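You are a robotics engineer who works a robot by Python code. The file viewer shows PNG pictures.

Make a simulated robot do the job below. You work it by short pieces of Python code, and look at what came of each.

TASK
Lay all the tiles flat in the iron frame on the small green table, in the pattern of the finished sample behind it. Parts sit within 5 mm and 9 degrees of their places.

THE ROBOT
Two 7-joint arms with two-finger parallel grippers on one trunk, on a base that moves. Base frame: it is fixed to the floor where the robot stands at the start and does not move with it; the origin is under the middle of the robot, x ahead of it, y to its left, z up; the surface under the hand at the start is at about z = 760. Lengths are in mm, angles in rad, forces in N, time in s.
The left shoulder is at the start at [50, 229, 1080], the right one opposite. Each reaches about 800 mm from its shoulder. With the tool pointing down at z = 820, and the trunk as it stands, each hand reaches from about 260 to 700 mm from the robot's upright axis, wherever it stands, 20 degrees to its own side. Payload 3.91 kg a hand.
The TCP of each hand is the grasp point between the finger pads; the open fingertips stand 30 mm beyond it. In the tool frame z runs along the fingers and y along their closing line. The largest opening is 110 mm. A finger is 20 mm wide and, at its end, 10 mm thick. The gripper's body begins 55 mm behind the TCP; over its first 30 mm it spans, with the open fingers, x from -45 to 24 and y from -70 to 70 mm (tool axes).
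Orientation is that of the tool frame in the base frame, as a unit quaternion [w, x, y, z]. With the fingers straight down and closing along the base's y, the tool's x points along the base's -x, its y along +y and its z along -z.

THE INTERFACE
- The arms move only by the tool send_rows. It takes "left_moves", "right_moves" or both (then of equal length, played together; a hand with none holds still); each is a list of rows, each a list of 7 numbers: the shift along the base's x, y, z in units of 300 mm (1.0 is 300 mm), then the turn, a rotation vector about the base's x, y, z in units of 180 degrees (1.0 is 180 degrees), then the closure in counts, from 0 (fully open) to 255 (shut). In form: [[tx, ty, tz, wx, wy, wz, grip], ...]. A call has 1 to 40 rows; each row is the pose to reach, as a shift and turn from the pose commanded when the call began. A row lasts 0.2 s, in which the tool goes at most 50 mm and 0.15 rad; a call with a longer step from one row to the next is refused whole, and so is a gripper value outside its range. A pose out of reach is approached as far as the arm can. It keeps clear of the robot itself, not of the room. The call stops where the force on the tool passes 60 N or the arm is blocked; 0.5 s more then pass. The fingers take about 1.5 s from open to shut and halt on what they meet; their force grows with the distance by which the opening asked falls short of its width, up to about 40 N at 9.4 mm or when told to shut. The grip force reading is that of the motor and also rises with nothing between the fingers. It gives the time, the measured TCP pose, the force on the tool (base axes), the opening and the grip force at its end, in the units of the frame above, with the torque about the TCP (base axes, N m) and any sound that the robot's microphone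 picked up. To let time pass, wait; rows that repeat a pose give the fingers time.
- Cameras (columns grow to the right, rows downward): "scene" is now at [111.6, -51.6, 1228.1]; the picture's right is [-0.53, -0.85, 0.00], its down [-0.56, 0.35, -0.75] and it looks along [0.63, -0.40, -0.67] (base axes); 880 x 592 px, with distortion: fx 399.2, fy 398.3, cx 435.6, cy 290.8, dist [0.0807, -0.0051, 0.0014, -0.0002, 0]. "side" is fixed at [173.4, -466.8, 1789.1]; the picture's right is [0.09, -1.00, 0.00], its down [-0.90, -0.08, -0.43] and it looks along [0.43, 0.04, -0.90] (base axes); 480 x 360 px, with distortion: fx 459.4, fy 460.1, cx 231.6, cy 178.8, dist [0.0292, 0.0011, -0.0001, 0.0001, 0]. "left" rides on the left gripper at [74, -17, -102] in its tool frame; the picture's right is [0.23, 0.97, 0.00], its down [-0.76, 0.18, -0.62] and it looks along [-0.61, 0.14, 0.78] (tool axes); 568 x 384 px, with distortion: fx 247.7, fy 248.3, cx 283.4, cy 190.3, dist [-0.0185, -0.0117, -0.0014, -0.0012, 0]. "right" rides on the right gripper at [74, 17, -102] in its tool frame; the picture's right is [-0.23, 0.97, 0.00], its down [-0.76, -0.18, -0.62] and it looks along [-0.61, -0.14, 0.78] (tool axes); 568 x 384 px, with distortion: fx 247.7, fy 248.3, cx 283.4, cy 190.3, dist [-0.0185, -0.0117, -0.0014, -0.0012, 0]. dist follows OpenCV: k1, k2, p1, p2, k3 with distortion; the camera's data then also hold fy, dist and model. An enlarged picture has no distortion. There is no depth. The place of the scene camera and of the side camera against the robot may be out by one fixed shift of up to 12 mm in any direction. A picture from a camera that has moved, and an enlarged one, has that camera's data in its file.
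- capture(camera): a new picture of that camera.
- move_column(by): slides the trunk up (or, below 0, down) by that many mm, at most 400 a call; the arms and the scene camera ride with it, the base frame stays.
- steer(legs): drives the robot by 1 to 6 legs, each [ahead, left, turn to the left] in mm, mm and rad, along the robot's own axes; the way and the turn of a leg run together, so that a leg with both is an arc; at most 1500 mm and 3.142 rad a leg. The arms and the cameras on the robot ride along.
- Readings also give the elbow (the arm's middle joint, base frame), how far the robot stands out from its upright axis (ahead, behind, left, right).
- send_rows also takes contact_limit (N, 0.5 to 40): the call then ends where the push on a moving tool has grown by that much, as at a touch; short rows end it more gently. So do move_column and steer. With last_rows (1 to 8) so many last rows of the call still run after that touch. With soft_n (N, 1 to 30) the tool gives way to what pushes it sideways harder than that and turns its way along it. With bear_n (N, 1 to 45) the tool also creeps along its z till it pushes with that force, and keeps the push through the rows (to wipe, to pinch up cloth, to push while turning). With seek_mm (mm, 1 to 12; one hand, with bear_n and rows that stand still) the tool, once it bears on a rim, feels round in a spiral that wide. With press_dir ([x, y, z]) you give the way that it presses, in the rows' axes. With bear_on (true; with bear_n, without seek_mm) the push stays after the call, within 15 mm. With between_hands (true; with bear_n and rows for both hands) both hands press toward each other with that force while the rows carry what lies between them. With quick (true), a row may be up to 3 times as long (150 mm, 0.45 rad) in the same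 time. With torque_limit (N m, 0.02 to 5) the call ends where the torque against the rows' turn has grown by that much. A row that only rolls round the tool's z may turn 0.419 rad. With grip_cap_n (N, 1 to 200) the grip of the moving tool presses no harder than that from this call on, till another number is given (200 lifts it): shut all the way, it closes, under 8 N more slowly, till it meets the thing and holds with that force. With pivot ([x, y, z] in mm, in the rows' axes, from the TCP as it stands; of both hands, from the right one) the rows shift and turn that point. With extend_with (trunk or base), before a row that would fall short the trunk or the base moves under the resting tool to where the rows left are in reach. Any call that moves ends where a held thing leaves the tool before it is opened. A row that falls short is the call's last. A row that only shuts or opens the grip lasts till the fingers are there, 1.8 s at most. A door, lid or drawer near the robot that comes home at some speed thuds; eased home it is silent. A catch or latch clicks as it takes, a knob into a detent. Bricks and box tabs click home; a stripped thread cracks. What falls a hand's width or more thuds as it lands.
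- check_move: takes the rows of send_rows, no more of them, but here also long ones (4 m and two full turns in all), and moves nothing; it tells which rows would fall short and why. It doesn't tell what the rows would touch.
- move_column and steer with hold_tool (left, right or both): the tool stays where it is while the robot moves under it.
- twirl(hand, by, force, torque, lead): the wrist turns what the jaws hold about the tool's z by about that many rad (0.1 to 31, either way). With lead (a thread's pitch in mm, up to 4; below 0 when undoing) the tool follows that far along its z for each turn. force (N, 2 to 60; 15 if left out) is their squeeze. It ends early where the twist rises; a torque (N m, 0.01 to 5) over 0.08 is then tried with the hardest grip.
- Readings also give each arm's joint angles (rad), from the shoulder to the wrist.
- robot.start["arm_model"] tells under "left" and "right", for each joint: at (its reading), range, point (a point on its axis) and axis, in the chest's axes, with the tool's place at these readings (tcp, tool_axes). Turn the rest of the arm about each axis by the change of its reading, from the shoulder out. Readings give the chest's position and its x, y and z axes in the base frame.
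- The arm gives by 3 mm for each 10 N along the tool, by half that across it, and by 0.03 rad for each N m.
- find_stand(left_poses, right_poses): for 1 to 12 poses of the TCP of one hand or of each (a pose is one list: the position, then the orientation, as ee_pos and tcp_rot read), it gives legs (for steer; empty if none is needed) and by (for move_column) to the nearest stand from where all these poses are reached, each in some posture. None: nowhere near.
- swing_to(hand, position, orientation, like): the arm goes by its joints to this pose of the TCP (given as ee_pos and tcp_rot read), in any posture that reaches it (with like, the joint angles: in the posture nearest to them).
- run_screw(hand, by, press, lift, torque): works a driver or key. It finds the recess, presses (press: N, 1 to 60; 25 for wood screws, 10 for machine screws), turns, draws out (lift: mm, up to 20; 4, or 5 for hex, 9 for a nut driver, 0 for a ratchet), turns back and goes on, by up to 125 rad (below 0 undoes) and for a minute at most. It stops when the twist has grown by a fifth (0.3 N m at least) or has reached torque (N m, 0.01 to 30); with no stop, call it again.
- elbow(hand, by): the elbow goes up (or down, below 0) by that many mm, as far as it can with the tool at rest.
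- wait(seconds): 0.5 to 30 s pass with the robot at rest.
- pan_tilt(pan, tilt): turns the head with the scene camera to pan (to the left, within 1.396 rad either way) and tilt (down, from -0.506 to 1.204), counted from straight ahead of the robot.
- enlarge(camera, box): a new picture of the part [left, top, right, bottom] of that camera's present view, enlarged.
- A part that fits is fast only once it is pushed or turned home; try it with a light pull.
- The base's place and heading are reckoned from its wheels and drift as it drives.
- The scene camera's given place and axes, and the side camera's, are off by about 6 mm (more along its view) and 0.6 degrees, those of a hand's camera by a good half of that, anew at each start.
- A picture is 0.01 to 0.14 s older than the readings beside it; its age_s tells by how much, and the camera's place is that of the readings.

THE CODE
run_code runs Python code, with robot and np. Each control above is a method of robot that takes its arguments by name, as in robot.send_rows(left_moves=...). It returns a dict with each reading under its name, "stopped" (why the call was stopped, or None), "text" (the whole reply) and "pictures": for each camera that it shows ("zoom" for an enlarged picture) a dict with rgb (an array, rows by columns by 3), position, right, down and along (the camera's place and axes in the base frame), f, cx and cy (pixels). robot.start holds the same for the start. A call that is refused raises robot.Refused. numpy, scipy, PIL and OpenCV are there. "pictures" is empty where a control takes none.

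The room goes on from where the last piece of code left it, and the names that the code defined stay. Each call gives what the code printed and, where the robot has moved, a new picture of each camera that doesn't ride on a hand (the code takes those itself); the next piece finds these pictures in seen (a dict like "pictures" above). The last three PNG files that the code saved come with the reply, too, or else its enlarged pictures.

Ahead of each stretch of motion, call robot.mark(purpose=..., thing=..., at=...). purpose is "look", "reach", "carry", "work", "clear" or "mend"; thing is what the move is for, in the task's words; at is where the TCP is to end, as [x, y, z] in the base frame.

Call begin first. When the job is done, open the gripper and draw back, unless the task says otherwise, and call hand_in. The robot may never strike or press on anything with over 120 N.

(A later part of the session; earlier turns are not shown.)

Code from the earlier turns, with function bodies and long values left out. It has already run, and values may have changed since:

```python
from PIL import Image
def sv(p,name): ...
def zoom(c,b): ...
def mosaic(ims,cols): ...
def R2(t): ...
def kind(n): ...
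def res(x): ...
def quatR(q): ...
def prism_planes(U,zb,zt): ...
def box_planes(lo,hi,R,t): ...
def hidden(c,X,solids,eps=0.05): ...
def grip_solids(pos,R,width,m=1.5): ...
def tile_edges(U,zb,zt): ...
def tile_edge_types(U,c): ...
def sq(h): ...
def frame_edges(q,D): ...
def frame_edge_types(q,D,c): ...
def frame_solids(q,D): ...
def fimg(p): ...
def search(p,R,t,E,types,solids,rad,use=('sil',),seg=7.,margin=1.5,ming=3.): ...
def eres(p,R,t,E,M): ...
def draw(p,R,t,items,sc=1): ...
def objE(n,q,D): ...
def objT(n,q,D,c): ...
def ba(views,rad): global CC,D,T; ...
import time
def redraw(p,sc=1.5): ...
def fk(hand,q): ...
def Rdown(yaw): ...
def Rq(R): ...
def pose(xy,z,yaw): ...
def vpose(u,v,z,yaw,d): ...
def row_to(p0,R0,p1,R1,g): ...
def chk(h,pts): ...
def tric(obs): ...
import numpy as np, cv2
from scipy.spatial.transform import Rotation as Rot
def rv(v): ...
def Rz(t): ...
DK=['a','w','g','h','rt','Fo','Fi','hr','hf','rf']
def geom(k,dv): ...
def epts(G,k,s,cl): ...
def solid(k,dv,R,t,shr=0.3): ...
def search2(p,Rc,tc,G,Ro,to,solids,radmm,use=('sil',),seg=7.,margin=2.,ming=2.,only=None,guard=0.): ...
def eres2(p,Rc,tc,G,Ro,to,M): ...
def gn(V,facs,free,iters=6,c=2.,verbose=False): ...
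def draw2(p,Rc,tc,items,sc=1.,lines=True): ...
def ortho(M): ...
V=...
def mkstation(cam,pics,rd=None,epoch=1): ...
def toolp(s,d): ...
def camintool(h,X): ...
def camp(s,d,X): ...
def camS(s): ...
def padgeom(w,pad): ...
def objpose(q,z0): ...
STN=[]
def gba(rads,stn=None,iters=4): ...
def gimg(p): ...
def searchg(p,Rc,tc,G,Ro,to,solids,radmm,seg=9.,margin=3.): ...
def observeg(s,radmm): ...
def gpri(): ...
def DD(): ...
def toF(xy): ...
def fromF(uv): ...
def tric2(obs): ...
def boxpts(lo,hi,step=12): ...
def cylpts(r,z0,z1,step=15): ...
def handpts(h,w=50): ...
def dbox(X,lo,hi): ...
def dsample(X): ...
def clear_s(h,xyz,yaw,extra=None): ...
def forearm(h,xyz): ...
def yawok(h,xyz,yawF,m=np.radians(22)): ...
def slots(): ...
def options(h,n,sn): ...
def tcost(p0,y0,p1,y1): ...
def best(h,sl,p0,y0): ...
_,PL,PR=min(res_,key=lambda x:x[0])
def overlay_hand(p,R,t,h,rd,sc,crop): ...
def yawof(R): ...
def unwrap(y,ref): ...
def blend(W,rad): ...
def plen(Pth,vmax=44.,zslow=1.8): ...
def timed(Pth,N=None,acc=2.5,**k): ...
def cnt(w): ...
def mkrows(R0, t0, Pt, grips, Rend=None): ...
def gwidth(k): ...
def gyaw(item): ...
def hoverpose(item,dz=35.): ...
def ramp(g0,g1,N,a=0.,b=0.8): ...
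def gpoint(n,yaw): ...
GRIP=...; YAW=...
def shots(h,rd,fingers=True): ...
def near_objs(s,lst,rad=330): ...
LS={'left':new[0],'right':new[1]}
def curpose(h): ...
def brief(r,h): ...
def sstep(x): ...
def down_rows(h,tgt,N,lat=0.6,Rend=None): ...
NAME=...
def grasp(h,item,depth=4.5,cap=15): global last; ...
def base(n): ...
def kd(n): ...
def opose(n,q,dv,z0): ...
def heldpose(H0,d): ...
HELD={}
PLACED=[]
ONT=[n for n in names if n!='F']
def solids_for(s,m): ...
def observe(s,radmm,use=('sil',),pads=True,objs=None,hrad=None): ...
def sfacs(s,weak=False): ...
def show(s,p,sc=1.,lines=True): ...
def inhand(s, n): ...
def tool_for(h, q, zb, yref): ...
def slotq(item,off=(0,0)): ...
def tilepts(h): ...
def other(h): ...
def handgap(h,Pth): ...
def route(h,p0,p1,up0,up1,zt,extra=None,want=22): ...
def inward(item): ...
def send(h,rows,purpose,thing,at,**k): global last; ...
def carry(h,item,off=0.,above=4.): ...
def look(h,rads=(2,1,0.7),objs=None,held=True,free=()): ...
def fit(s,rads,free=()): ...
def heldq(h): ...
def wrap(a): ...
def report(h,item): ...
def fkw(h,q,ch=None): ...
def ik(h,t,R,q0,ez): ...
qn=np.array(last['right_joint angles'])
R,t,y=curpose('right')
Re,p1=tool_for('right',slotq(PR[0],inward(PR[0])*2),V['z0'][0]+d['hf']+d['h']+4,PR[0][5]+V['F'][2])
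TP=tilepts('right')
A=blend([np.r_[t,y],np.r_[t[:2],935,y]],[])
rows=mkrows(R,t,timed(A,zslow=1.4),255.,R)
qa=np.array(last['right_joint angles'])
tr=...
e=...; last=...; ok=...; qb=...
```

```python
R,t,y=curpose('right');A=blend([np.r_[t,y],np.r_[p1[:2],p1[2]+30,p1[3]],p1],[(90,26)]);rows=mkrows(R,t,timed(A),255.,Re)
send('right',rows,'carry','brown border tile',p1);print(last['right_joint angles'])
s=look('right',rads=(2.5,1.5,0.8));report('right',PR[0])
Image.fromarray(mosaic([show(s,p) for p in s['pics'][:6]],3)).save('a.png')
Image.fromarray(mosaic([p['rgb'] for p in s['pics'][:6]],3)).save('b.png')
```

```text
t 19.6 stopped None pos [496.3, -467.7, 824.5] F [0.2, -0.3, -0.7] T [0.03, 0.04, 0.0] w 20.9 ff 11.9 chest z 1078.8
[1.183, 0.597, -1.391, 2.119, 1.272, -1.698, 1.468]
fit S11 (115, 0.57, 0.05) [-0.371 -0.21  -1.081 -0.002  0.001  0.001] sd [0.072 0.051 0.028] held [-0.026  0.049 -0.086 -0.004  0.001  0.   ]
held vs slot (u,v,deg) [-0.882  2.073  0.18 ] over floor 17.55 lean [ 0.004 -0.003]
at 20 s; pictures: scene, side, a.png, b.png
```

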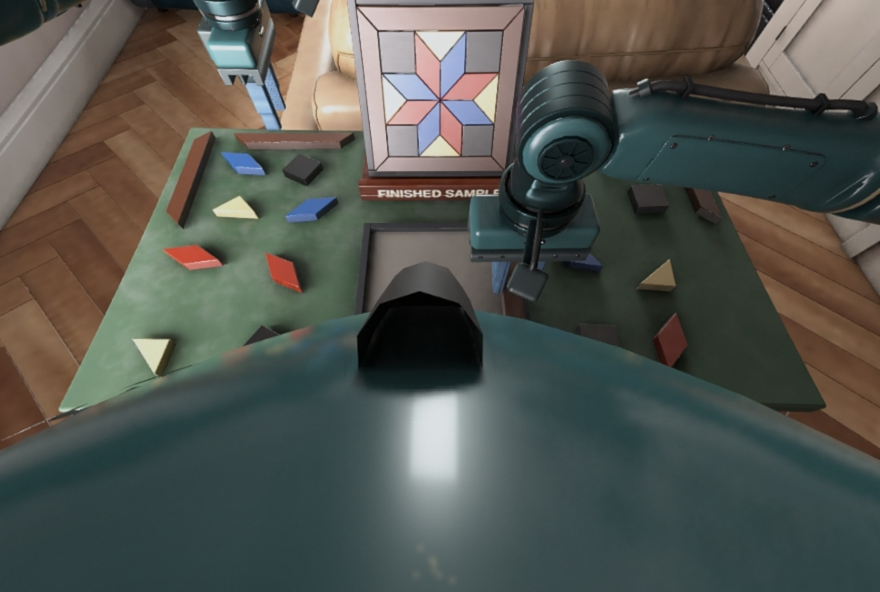

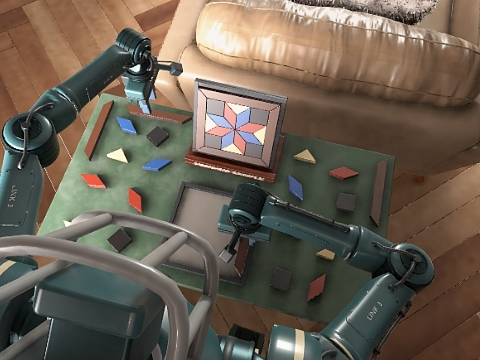

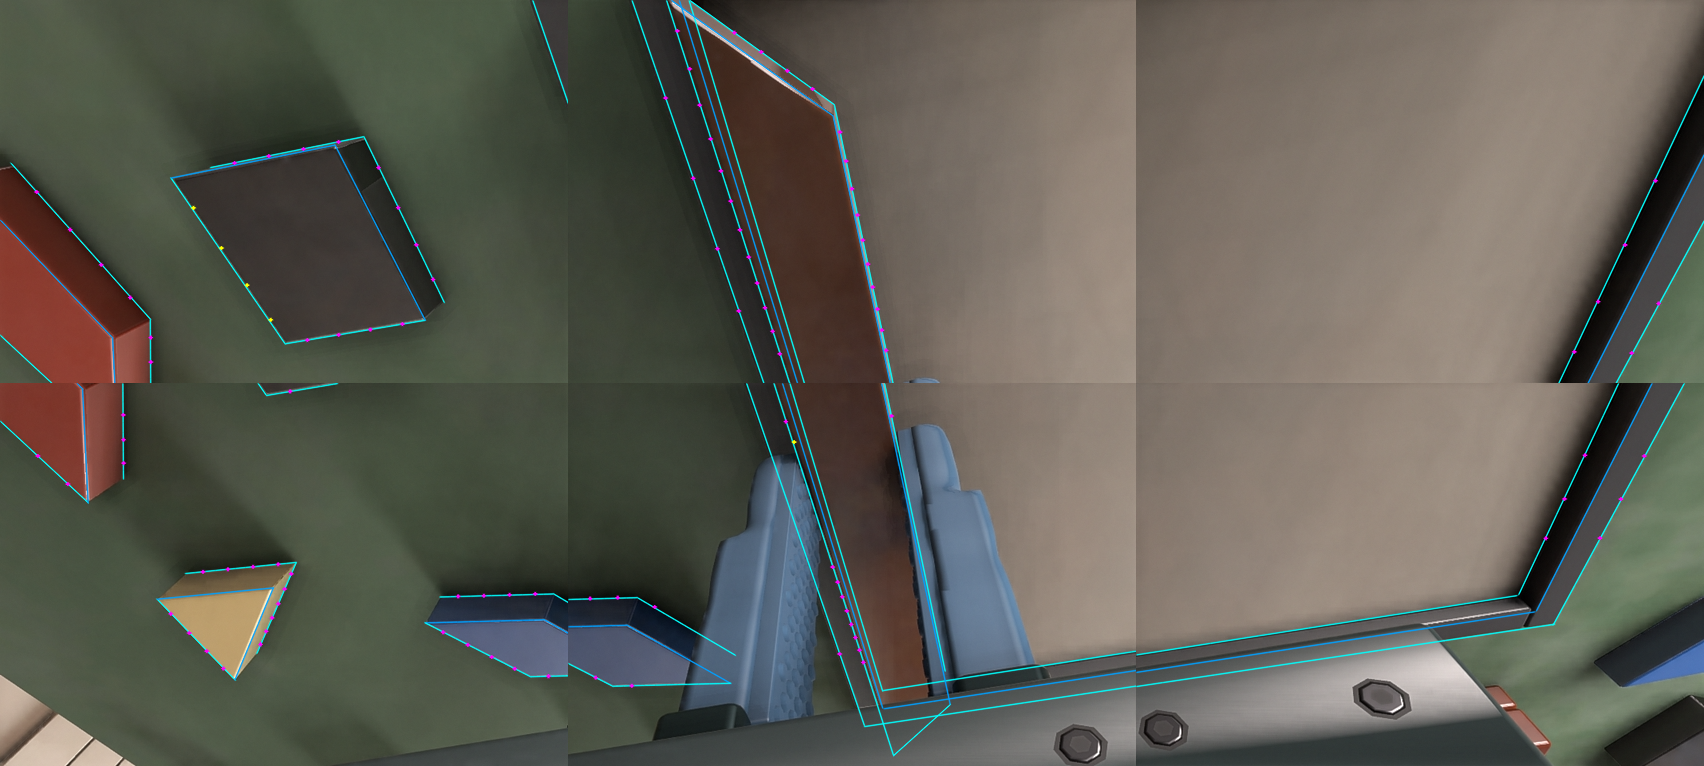

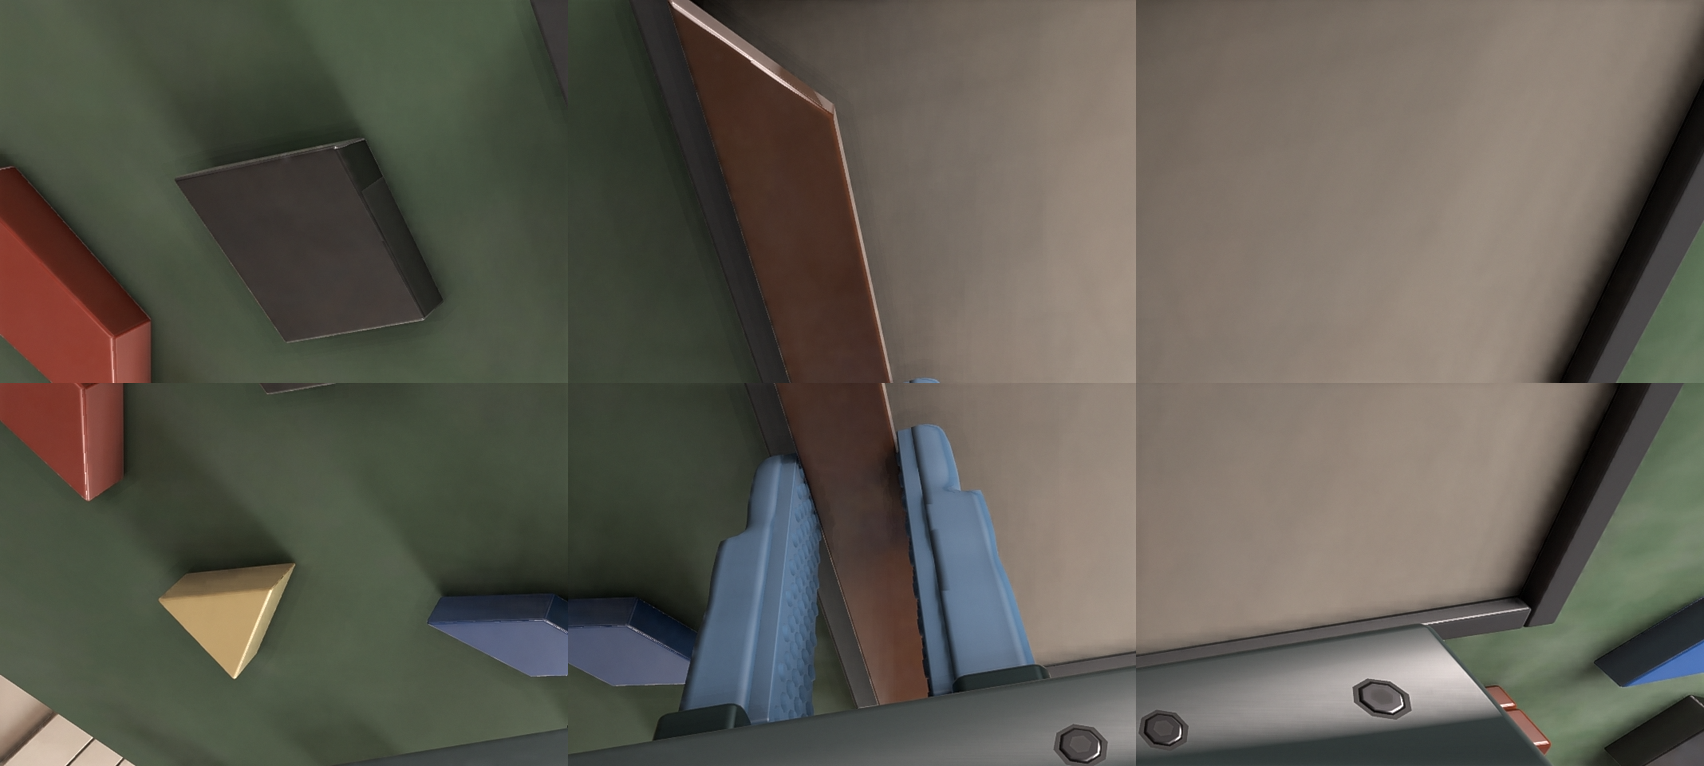

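```python
_s2=search2
def search2(p,Rc,tc,G,*a,**k):
    if len(G)==16 and 'only' not in k: k['only']=[0,1,2,3,8,9,10,11,12,13,14,15]
    return _s2(p,Rc,tc,G,*a,**k)
def gba(rads,stn=None,iters=4,fixed=()):
    stn=stn or STN
    for rad in rads:
        for s in stn: observe(s,rad)
        fs=gpri()+[f for s in stn for f in sfacs(s)];used=sorted({k for f in fs for k in f[1]}-{'X0'}-set(fixed))
        for k in used:
            if k not in ('dims','z0') and len(V[k])==3: fs.append((lambda x,x0=V[k].copy():(x-x0)/np.r_[3,3,.05],[k],False))
        cv_,q=gn(V,fs,used,iters=iters)
        print(q,dict(zip(DK,np.round(V['dims'],2).tolist())),V['z0'],V['pad'])
    for k in ['Xleft','Xright','F']: print(k,V[k])
    print('sd',np.sqrt(np.diag(cv_['dims'])) if 'dims' in cv_ else '',np.sqrt(np.diag(cv_['F'])));return cv_
t0=time.time();cv_=gba((1.5,1.,0.7));print(time.time()-t0)
for s_ in STN:
    rows_=[]
    for p,n,M in s_['obs']:
        if n=='F':
            r=eres2(p,*camS(s_),geom('F',V['dims']),*opose('F',V['F'],V['dims'],V['z0']),M)*M[:,6]/M[:,7];rows_+=list(zip(M[:,0].astype(int),r))
    if rows_: print(s_['id'],s_['cam'],V[s_['id']][:3],{int(k):(round(float(np.median([r for kk,r in rows_ if kk==k])),2),sum(kk==k for kk,r in rows_)) for k in sorted({k for k,r in rows_})})
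SL=slots();report('right',PR[0])
p=zoom('right',[440,175,535,239]);p2=zoom('right',[480,60,568,120]);Image.fromarray(mosaic([p['rgb'],p2['rgb'],show(s,p),show(s,p2)],2)).save('a.png')
```

```text
(2919, 0.48, 0.04) {'a': 42.1, 'w': 21.95, 'g': 0.9, 'h': 13.64, 'rt': 0.56, 'Fo': 207.72, 'Fi': 189.53, 'hr': 17.53, 'hf': 9.28, 'rf': 1.0} [759.088] [0.609 9.869]
(2931, 0.47, 0.03) {'a': 42.12, 'w': 21.96, 'g': 0.9, 'h': 13.65, 'rt': 0.57, 'Fo': 207.79, 'Fi': 189.35, 'hr': 17.54, 'hf': 9.44, 'rf': 1.0} [759.024] [0.622 9.872]
(2935, 0.46, 0.02) {'a': 42.14, 'w': 21.97, 'g': 0.9, 'h': 13.66, 'rt': 0.59, 'Fo': 207.8, 'Fi': 189.32, 'hr': 17.53, 'hf': 9.45, 'rf': 1.0} [758.987] [0.623 9.87 ]
Xleft [-3.554  2.038  3.408 -0.006 -0.004 -0.001]
Xright [ 4.961 -1.483  0.571  0.003  0.007  0.007]
F [ 518.285 -387.781   -0.167]
sd [0.034 0.025 0.025 0.079 0.077 0.146 0.133 0.063 0.065 0.03 ] [0.207 0.216 0.001]
7.977723836898804
S0 scene [-0.227 -1.334  2.841] {0: (-0.21, np.int64(17)), 3: (-0.01, np.int64(24)), 9: (-0.37, np.int64(12)), 10: (-0.14, np.int64(12)), 12: (-0.2, np.int64(13)), 15: (-0.11, np.int64(16))}
S1 side [-0.628 -0.047 10.272] {0: (-0.15, np.int64(4)), 1: (0.13, np.int64(27)), 10: (-0.59, np.int64(3)), 12: (0.62, np.int64(2)), 13: (0.12, np.int64(20))}
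S2 left [-0.78   0.674  0.233] {0: (-0.07, np.int64(8)), 9: (0.15, np.int64(10)), 12: (0.24, np.int64(6))}
S3 right [-0.404 -0.015  0.934] {0: (-0.05, np.int64(2)), 1: (-0.03, np.int64(2)), 10: (0.32, np.int64(7)), 11: (-0.0, np.int64(12)), 12: (0.09, np.int64(8))}
S4 scene [-0.914 -2.671  1.851] {0: (0.03, np.int64(14)), 1: (0.27, np.int64(8)), 3: (0.13, np.int64(8)), 12: (0.14, np.int64(12)), 13: (-0.06, np.int64(6)), 15: (0.27, np.int64(6))}
S5 left [ 0.125 -0.373  0.202] {0: (-0.29, np.int64(14)), 1: (0.0, np.int64(5)), 3: (0.17, np.int64(2)), 12: (-0.05, np.int64(12)), 13: (0.15, np.int64(4)), 15: (-0.23, np.int64(2))}
S6 right [ 0.631  0.867 -0.053] {0: (-0.05, np.int64(3)), 11: (0.04, np.int64(3)), 12: (0.36, np.int64(2))}
S10 right [-0.216  0.112 -0.798] {0: (-0.09, np.int64(13)), 11: (0.04, np.int64(9)), 12: (0.3, np.int64(11))}
S11 right [-0.162 -0.237 -0.84 ] {1: (0.09, np.int64(5)), 3: (-0.01, np.int64(5)), 13: (-0.08, np.int64(7))}
held vs slot (u,v,deg) [-0.565  1.602  0.181] over floor 16.99 lean [ 0.004 -0.003]
at 20 s; pictures: a.png
```

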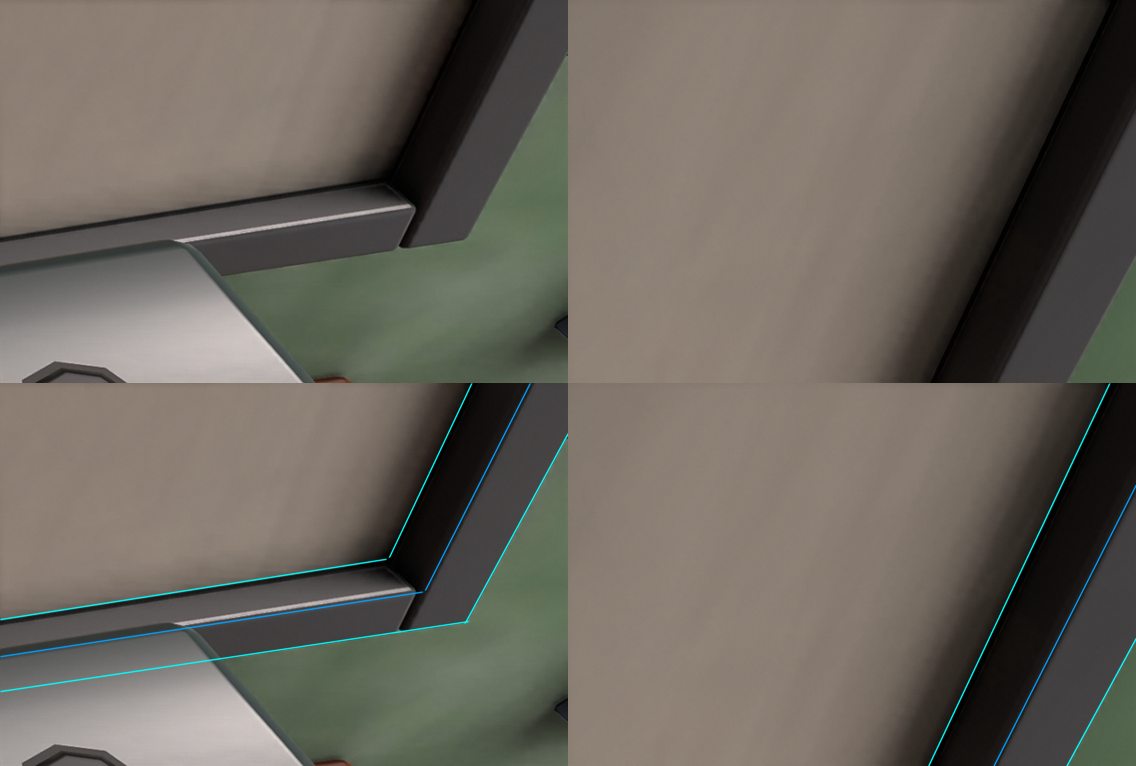

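```python
def lower(h,item,zb,off=(0,0),N=4,lat=0.5,entry=None,limit=3.,tilt=True,purpose='carry'):
    d=DD();R,t,y=curpose(h);q,z,tl=heldq(h);qs=slotq(item,off)
    dyaw=wrap(qs[2]-q[2]);Rh,th_=heldpose(LS[h]['held'][1],V[LS[h]['id']+'h'])
    Re=Rz(qs[2])@HELD[h][1][0].T if tilt else Rz(dyaw)@R
    Ro=Re@Rh;Re=Rz(wrap(qs[2]-np.arctan2(Ro[1,0],Ro[0,0])))@Re
    tgt=np.r_[np.r_[qs[:2],V['z0'][0]+d['hf']+zb]-Re@th_,unwrap(yawof(Re),y)]
    p0=np.r_[t,y];u=np.arange(1,N+1)/N;Pt=p0+(tgt-p0)*sstep(u/lat)[:,None];Pt[:,2]=p0[2]+(tgt[2]-p0[2])*(0.5*u+0.5*sstep(u))
    if entry is not None: Pt[:,:2]+=np.outer(sstep(u/lat)*(1-sstep((u-0.55)/0.45)),R2(V['F'][2])@np.array(entry))
    rows=mkrows(R,t,Pt,255.,Re);kw={} if limit is None else dict(contact_limit=limit)
    print('step',tgt-p0);send(h,rows,purpose,NAME[item[0][0]],tgt,**kw);YAW[h]=tgt[3];return tgt
tg=lower('right',PR[0],1.2,N=5,entry=inward(PR[0])*1.0)
s=look('right',rads=(1.5,0.8,0.6));report('right',PR[0])
p=zoom('right',[195,0,290,64]);p2=zoom('right',[215,70,310,134]);Image.fromarray(mosaic([p['rgb'],p2['rgb'],show(s,p),show(s,p2)],2)).save('a.png')
```

```text
step [  0.196  -1.631 -15.808  -0.003]
t 21.4 stopped stopped in row 5 (right hand): the force on the tool changed by as much as was asked; the commanded pose now lies on the row's line, as far along as the tool got pos [498.6, -468.6, 809.9] F [-0.5, 0.1, 0.0] T [0.06, 0.06, 0.01] w 20.9 ff 11.9 chest z 1078.7
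  > stopped in row 5 (right hand): the force on the tool changed by as much as was asked; the commanded pose now lies on the row's line, as far along as the tool got
fit S12 (101, 0.26, 0.03) [-0.591  0.479 -0.299 -0.001  0.001 -0.001] sd [0.063 0.055 0.032] held [ 0.064  0.094 -0.06  -0.003  0.003 -0.003]
held vs slot (u,v,deg) [1.008 0.662 0.249] over floor 2.06 lean [-0.001 -0.002]
at 21 s; pictures: scene, side, a.png
```

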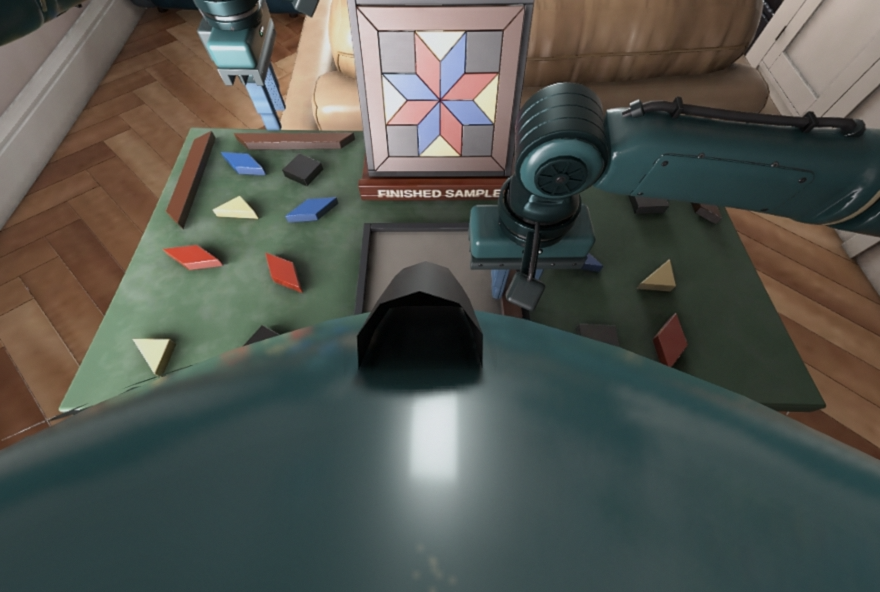

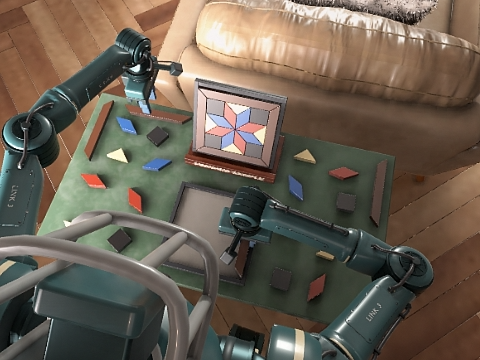

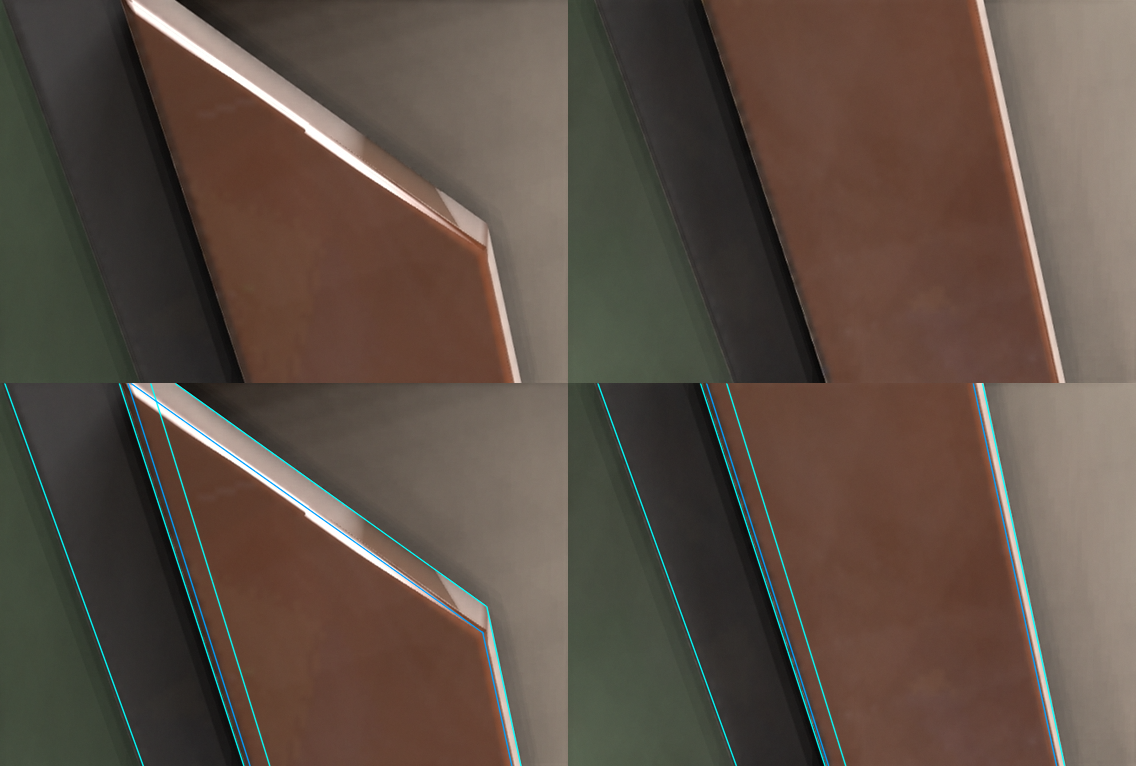

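```python
print(last['text'])
a=zoom('scene',[450,205,560,325]);b=zoom('side',[205,195,285,295]);c=zoom('right',[215,130,375,238])
print(a['f'],b['f'])
sv(a,'a');Image.fromarray(np.hstack([cv2.resize(b['rgb'],None,fx=2,fy=2,interpolation=cv2.INTER_CUBIC)])).save('b.png')
Image.fromarray(mosaic([show(s,p) for p in s['pics'][:6]],3)).save('c.png')
```

```text
clock: 21.4
left_ee_pos: [832.7, -195.7, 836.5]
left_tcp_rot: [0.001, -0.658, 0.753, 0.0]
left_ft_force: [-0.3, -0.4, 0.1]
left_wrist_torque: [0.03, 0.05, 0.02]
left_gripper_width: 33.0
left_finger_force: 0.0
left_joint angles: [1.532, 0.346, -1.73, 0.707, -1.464, 1.431, -1.183]
left_elbow: [563.7, -66.5, 1067.6]
right_ee_pos: [498.6, -468.6, 809.9]
right_tcp_rot: [0.005, 0.081, 0.997, 0.0]
right_ft_force: [-0.5, 0.1, 0.0]
right_wrist_torque: [0.06, 0.06, 0.01]
right_gripper_width: 20.9
right_finger_force: 11.9
right_joint angles: [1.155, 0.604, -1.412, 2.108, 1.227, -1.67, 1.456]
right_elbow: [395.5, -750.2, 975.1]
right joints allow a turn about the tool's z of: [1.571, -4.538]
trunk travel left (down, up): [-300.0, 203.0]
robot x, y, heading: [166.7, -316.9, -0.163]
stands out: [691.0, 295.0, 378.0, 450.0]
chest position: [168.8, -319.7, 1078.7]
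chest axes: [[0.9863, -0.1648, 0.0], [0.1648, 0.9863, 0.0], [0.0, 0.0, 1.0]]
head pan, tilt: [0.002, 1.052]
stopped in row 5 (right hand): the force on the tool changed by as much as was asked; the commanded pose now lies on the row's line, as far along as the tool got
1952.3 1652.5
at 21 s; pictures: a.png, b.png, c.png
```

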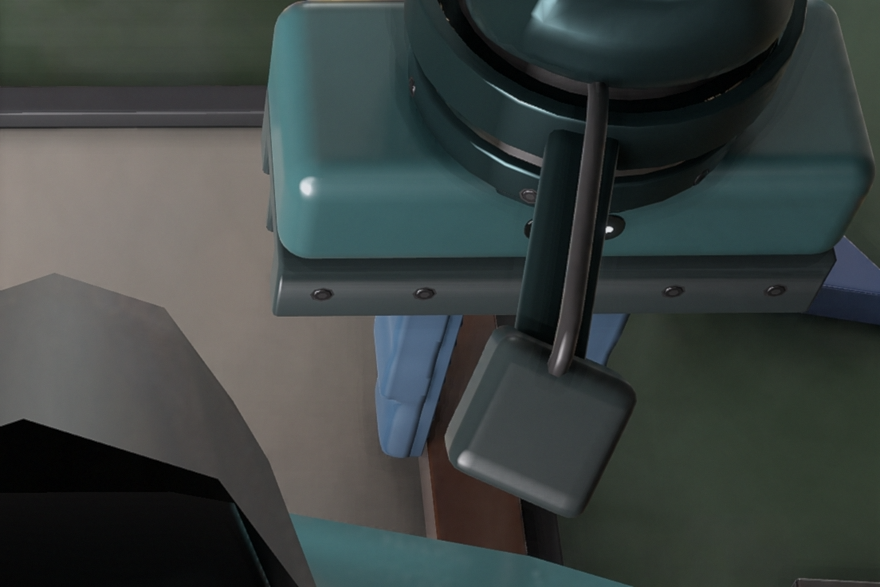

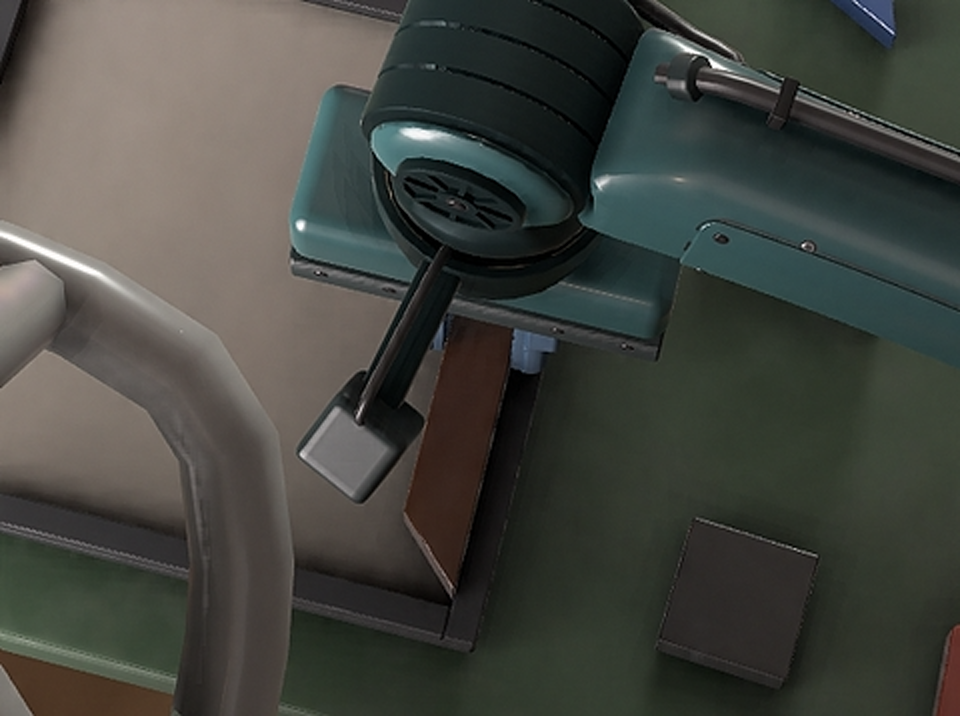

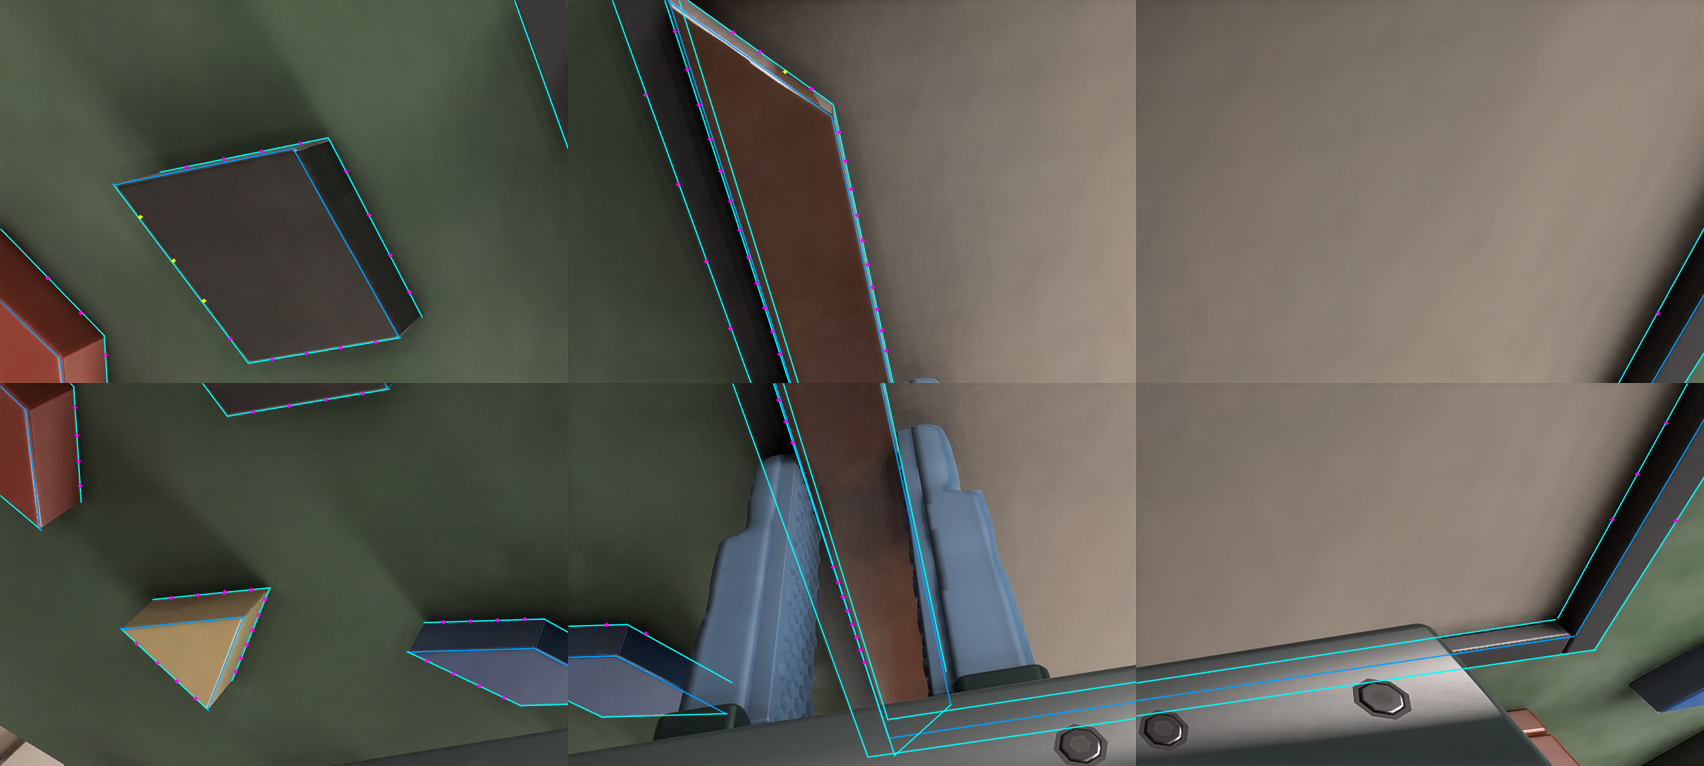

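```python
def pose_dbg(h):
    R,t,y=curpose(h);print('tool',t,round(y,4),'tilt',Rot.from_matrix(R@Rdown(y).T).as_rotvec()[:2])
pose_dbg('right')
tg=lower('right',PR[0],0.6,N=2,lat=1.0,tilt=False)
s=look('right',rads=(1.5,0.8,0.6));report('right',PR[0]);pose_dbg('right');print(last['right_joint angles'])
```

```text
tool [ 497.483 -468.505  808.718] -0.1635 tilt [-0.003 -0.009]
step [-1.098 -0.45  -1.461 -0.004]
t 22.6 stopped stopped in row 2 (right hand): the force on the tool changed by as much as was asked; the commanded pose now lies on the row's line, as far along as the tool got pos [496.1, -468.7, 808.5] F [0.6, -0.5, 0.7] T [-0.01, 0.0, -0.05] w 20.9 ff 12.7 chest z 1078.7
  > stopped in row 2 (right hand): the force on the tool changed by as much as was asked; the commanded pose now lies on the row's line, as far along as the tool got
fit S13 (103, 0.34, 0.05) [ 0.376  0.191 -0.384 -0.002  0.001 -0.   ] sd [0.062 0.054 0.031] held [ 0.068  0.101 -0.074 -0.003  0.003 -0.003]
held vs slot (u,v,deg) [-0.209  0.403  0.268] over floor 2.07 lean [-0.003 -0.003]
tool [ 496.142 -468.562  808.689] -0.163 tilt [-0.003 -0.011]
[1.155, 0.604, -1.412, 2.114, 1.223, -1.67, 1.461]
at 23 s; pictures: scene, side, 179_zoom.png, 180_zoom.png, 181_zoom.png
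```

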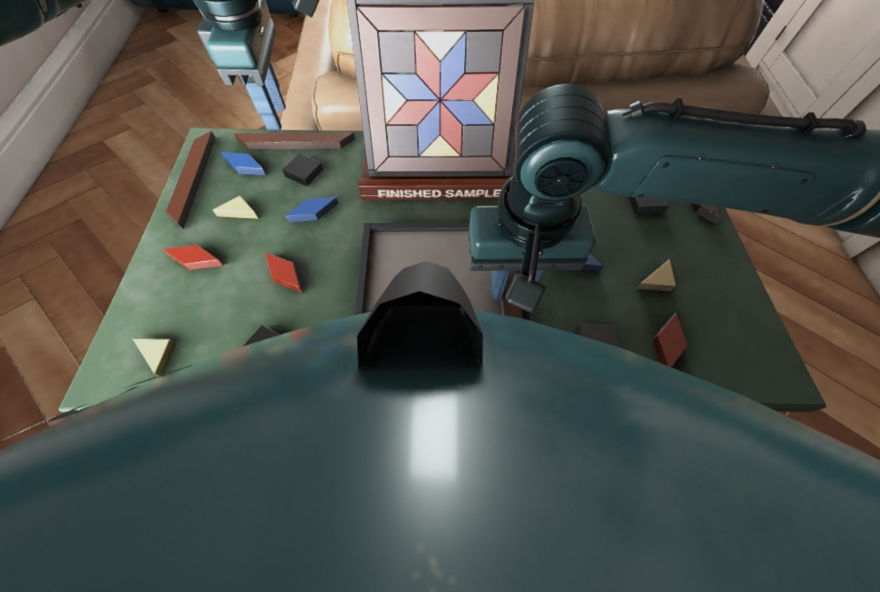

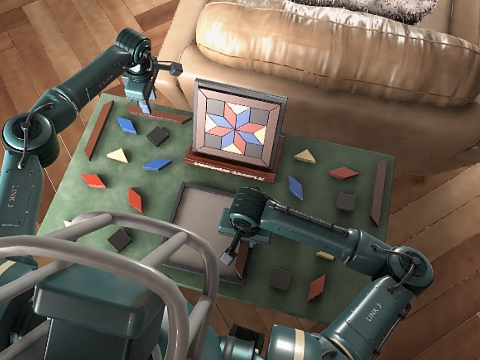

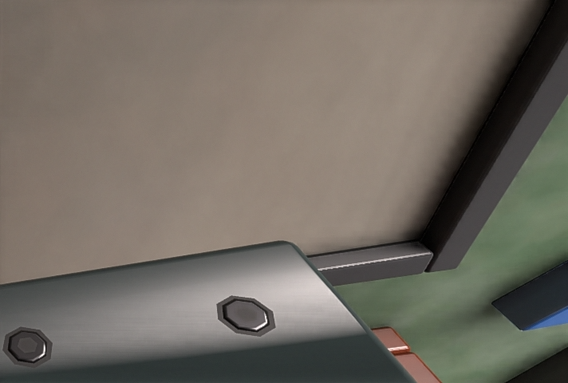

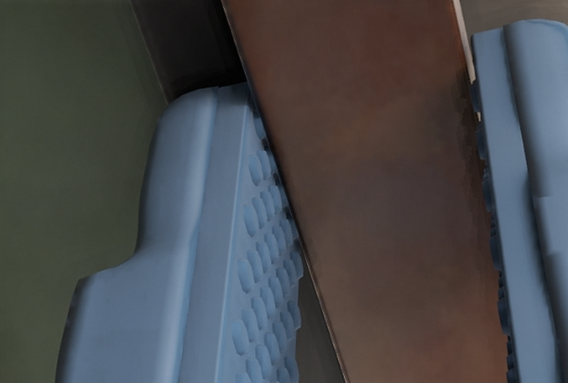

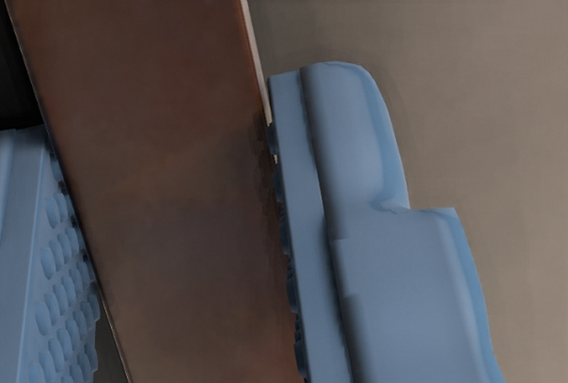

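```python
def release(h,item,extra=8.):
    g=cnt(gwidth(kind(item[0]))+extra);R,t,y=curpose(h);q,z,tl=heldq(h)
    send(h,[[0.,0.,0.,0.,0.,0.,g]],'clear',NAME[item[0][0]],t);GRIP[h]=g;HELD.pop(h);n='P'+item[0];V[n]=q.copy();PLACED.append(n);return n,q
n,q0=release('right',PR[0]);sprev=LS['right']
s=mkstation('right',shots('right',last),last);s['objs']=near_objs(s,ONT+['F'],260);LS['right']=s;fit(s,(1.5,0.8,0.6));pose_dbg('right')
s['objs']=s['objs']+[n];hf0=V['dims'][8];V['dz']=np.zeros(1)
for dz0 in (0.,2.):
    V[n]=q0.copy();V['dz']=np.array([dz0])
    for rad in (1.,0.6):
        Rc,tc=camS(s);sol=solids_for(s,1.)+solid('F',V['dims'],*opose('F',V['F'],V['dims'],V['z0']),0.45);fs=[]
        for p in s['pics']:
            Ro,to=opose(n,V[n],V['dims'],V['z0']);M=search2(p,Rc,tc,geom('st',V['dims']),Ro,to+[0,0,V['dz'][0]],sol,rad,seg=5)
            if len(M): fs.append((lambda q,dz,p=p,M=M:eres2(p,Rc,tc,geom('st',V['dims']),Rz(q[2]),np.r_[q[:2],V['z0'][0]+hf0+dz[0]],M),[n,'dz'],True))
        cv_,qq=gn(V,fs,[n,'dz'],iters=4)
    print(qq,'dz',V['dz'],np.sqrt(cv_['dz']),'shift',(V[n][:2]-q0[:2])@R2(V['F'][2]),V[n][2]-q0[2])
Image.fromarray(mosaic([sprev['pics'][1]['rgb'],s['pics'][1]['rgb'],sprev['pics'][4]['rgb'],s['pics'][4]['rgb']],2)).save('a.png')
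```

```text
t 23.1 stopped None pos [496.1, -468.7, 808.4] F [-0.3, 0.0, 0.4] T [0.04, 0.03, -0.01] w 28.9 ff 0.1 chest z 1078.8
fit S14 (62, 0.33, 0.05) [ 0.46   0.289 -0.298 -0.002  0.002 -0.001] sd [0.064 0.054 0.032] held None
tool [ 496.22  -468.417  808.672] -0.1637 tilt [-0.003 -0.011]
(89, 0.29, 0.0) dz [2.32] [[0.114]] shift [0.049 0.19 ] -0.0006548108952548759
(94, 0.28, 0.0) dz [-1.561] [[0.116]] shift [-0.13  -0.626] -0.0005421595636390109
at 23 s; pictures: scene, side, a.png
```

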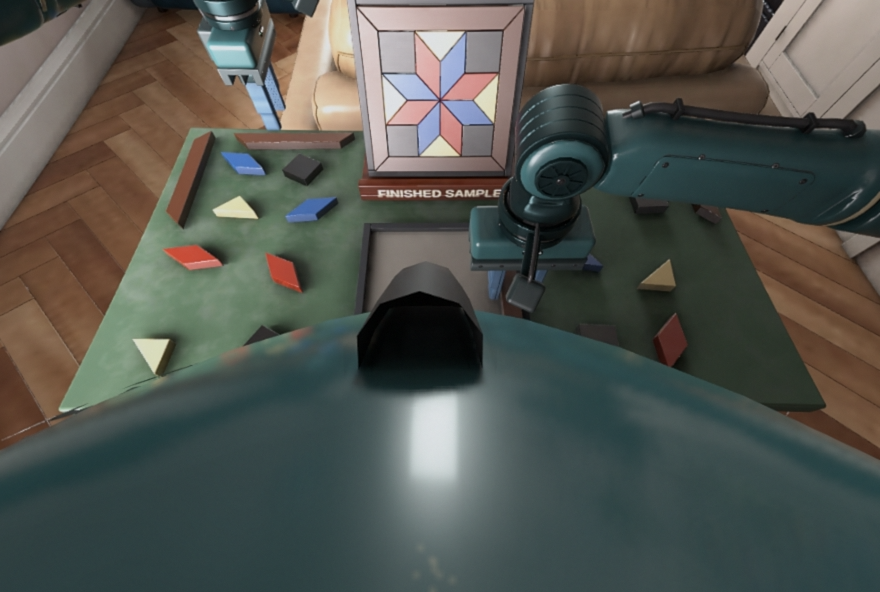

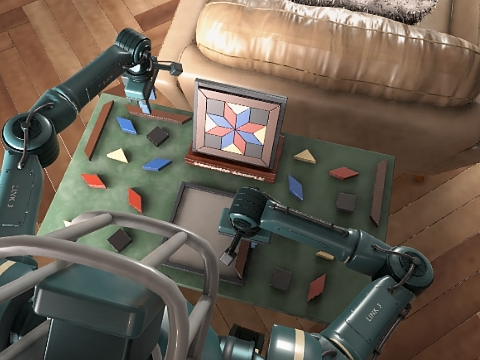

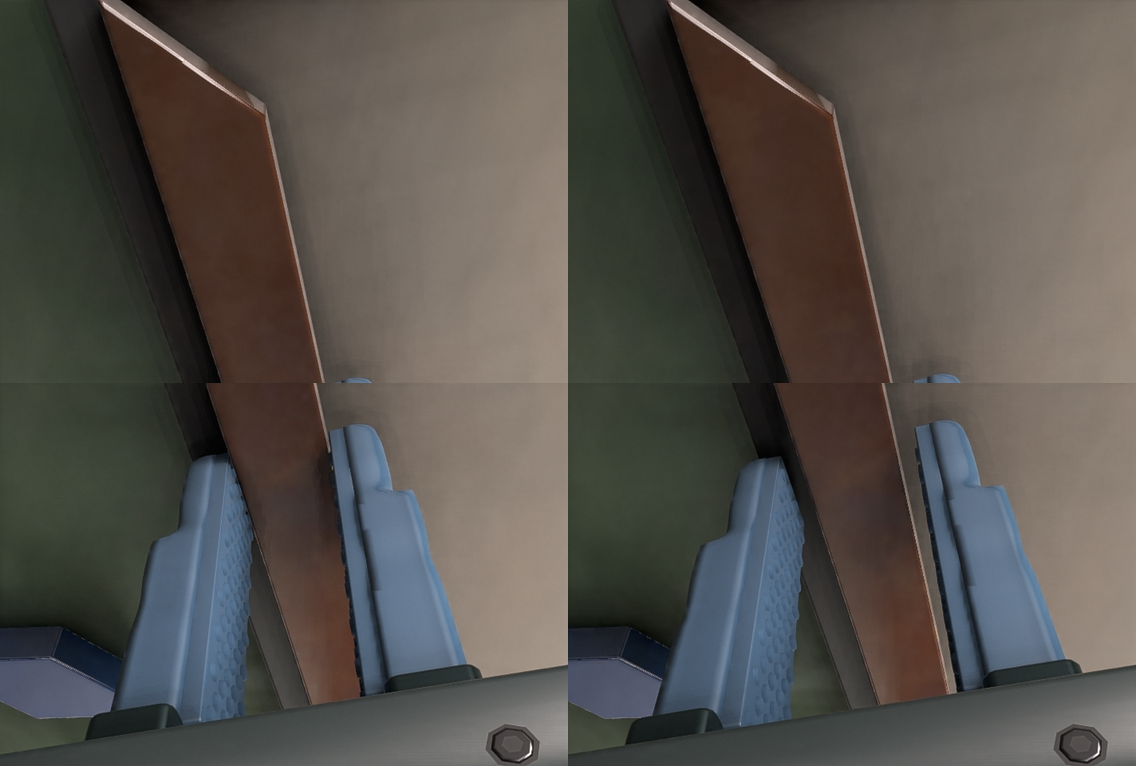

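```python
Rh,th_=heldpose(sprev['held'][1],V[sprev['id']+'h']);Rm,tm=camintool('right',V['Xright']);G=geom('st',V['dims'])
for s_ in (STN[9],STN[11],STN[12],sprev,s):
    out={}
    for p in s_['pics']:
        M=search2(p,Rm,tm,G,Rh,th_,grip_solids(np.zeros(3),np.eye(3),21,1.5)+grip_solids(np.zeros(3),np.eye(3),29,1.5),0.8,seg=6,use=('sil','int'))
        if len(M):
            r=eres2(p,Rm,tm,G,Rh,th_,M)*M[:,6]/M[:,7]
            for m,e in zip(M,r): out.setdefault((int(m[0]),int(m[1]*3)),[]).append(e)
    print(s_['id'],{k:round(float(np.median(v)),2) for k,v in sorted(out.items())})
a=zoom('scene',[470,265,560,325]);sv(a,'a')
```

```text
S9 {(0, 2): -0.18, (1, 0): 0.21, (1, 1): 0.27, (2, 0): 0.12, (2, 1): -0.12, (2, 2): -0.19, (4, 2): -0.1, (5, 0): -0.07, (5, 1): -0.12}
S11 {(0, 2): -0.19, (1, 0): 0.24, (1, 1): 0.3, (2, 0): 0.09, (2, 1): -0.14, (2, 2): -0.22, (4, 2): -0.1, (5, 0): -0.11, (5, 1): -0.14}
S12 {(0, 2): -0.15, (1, 0): 0.36, (1, 1): 0.09, (2, 0): -0.01, (2, 1): 0.0, (2, 2): -0.01, (4, 2): -0.0, (5, 0): 0.01, (5, 1): -0.02}
S13 {(0, 2): -0.16, (1, 0): -0.1, (1, 1): 0.1, (2, 0): -0.02, (2, 1): -0.01, (2, 2): 0.0, (4, 2): -0.01, (5, 0): 0.03, (5, 1): -0.04}
S14 {(0, 2): -0.15, (1, 0): -0.09, (1, 1): 0.11, (2, 0): -0.02, (2, 1): -0.01, (2, 2): 0.0, (4, 2): -0.03, (5, 0): 0.11, (5, 1): -0.05}
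at 23 s; pictures: a.png
```

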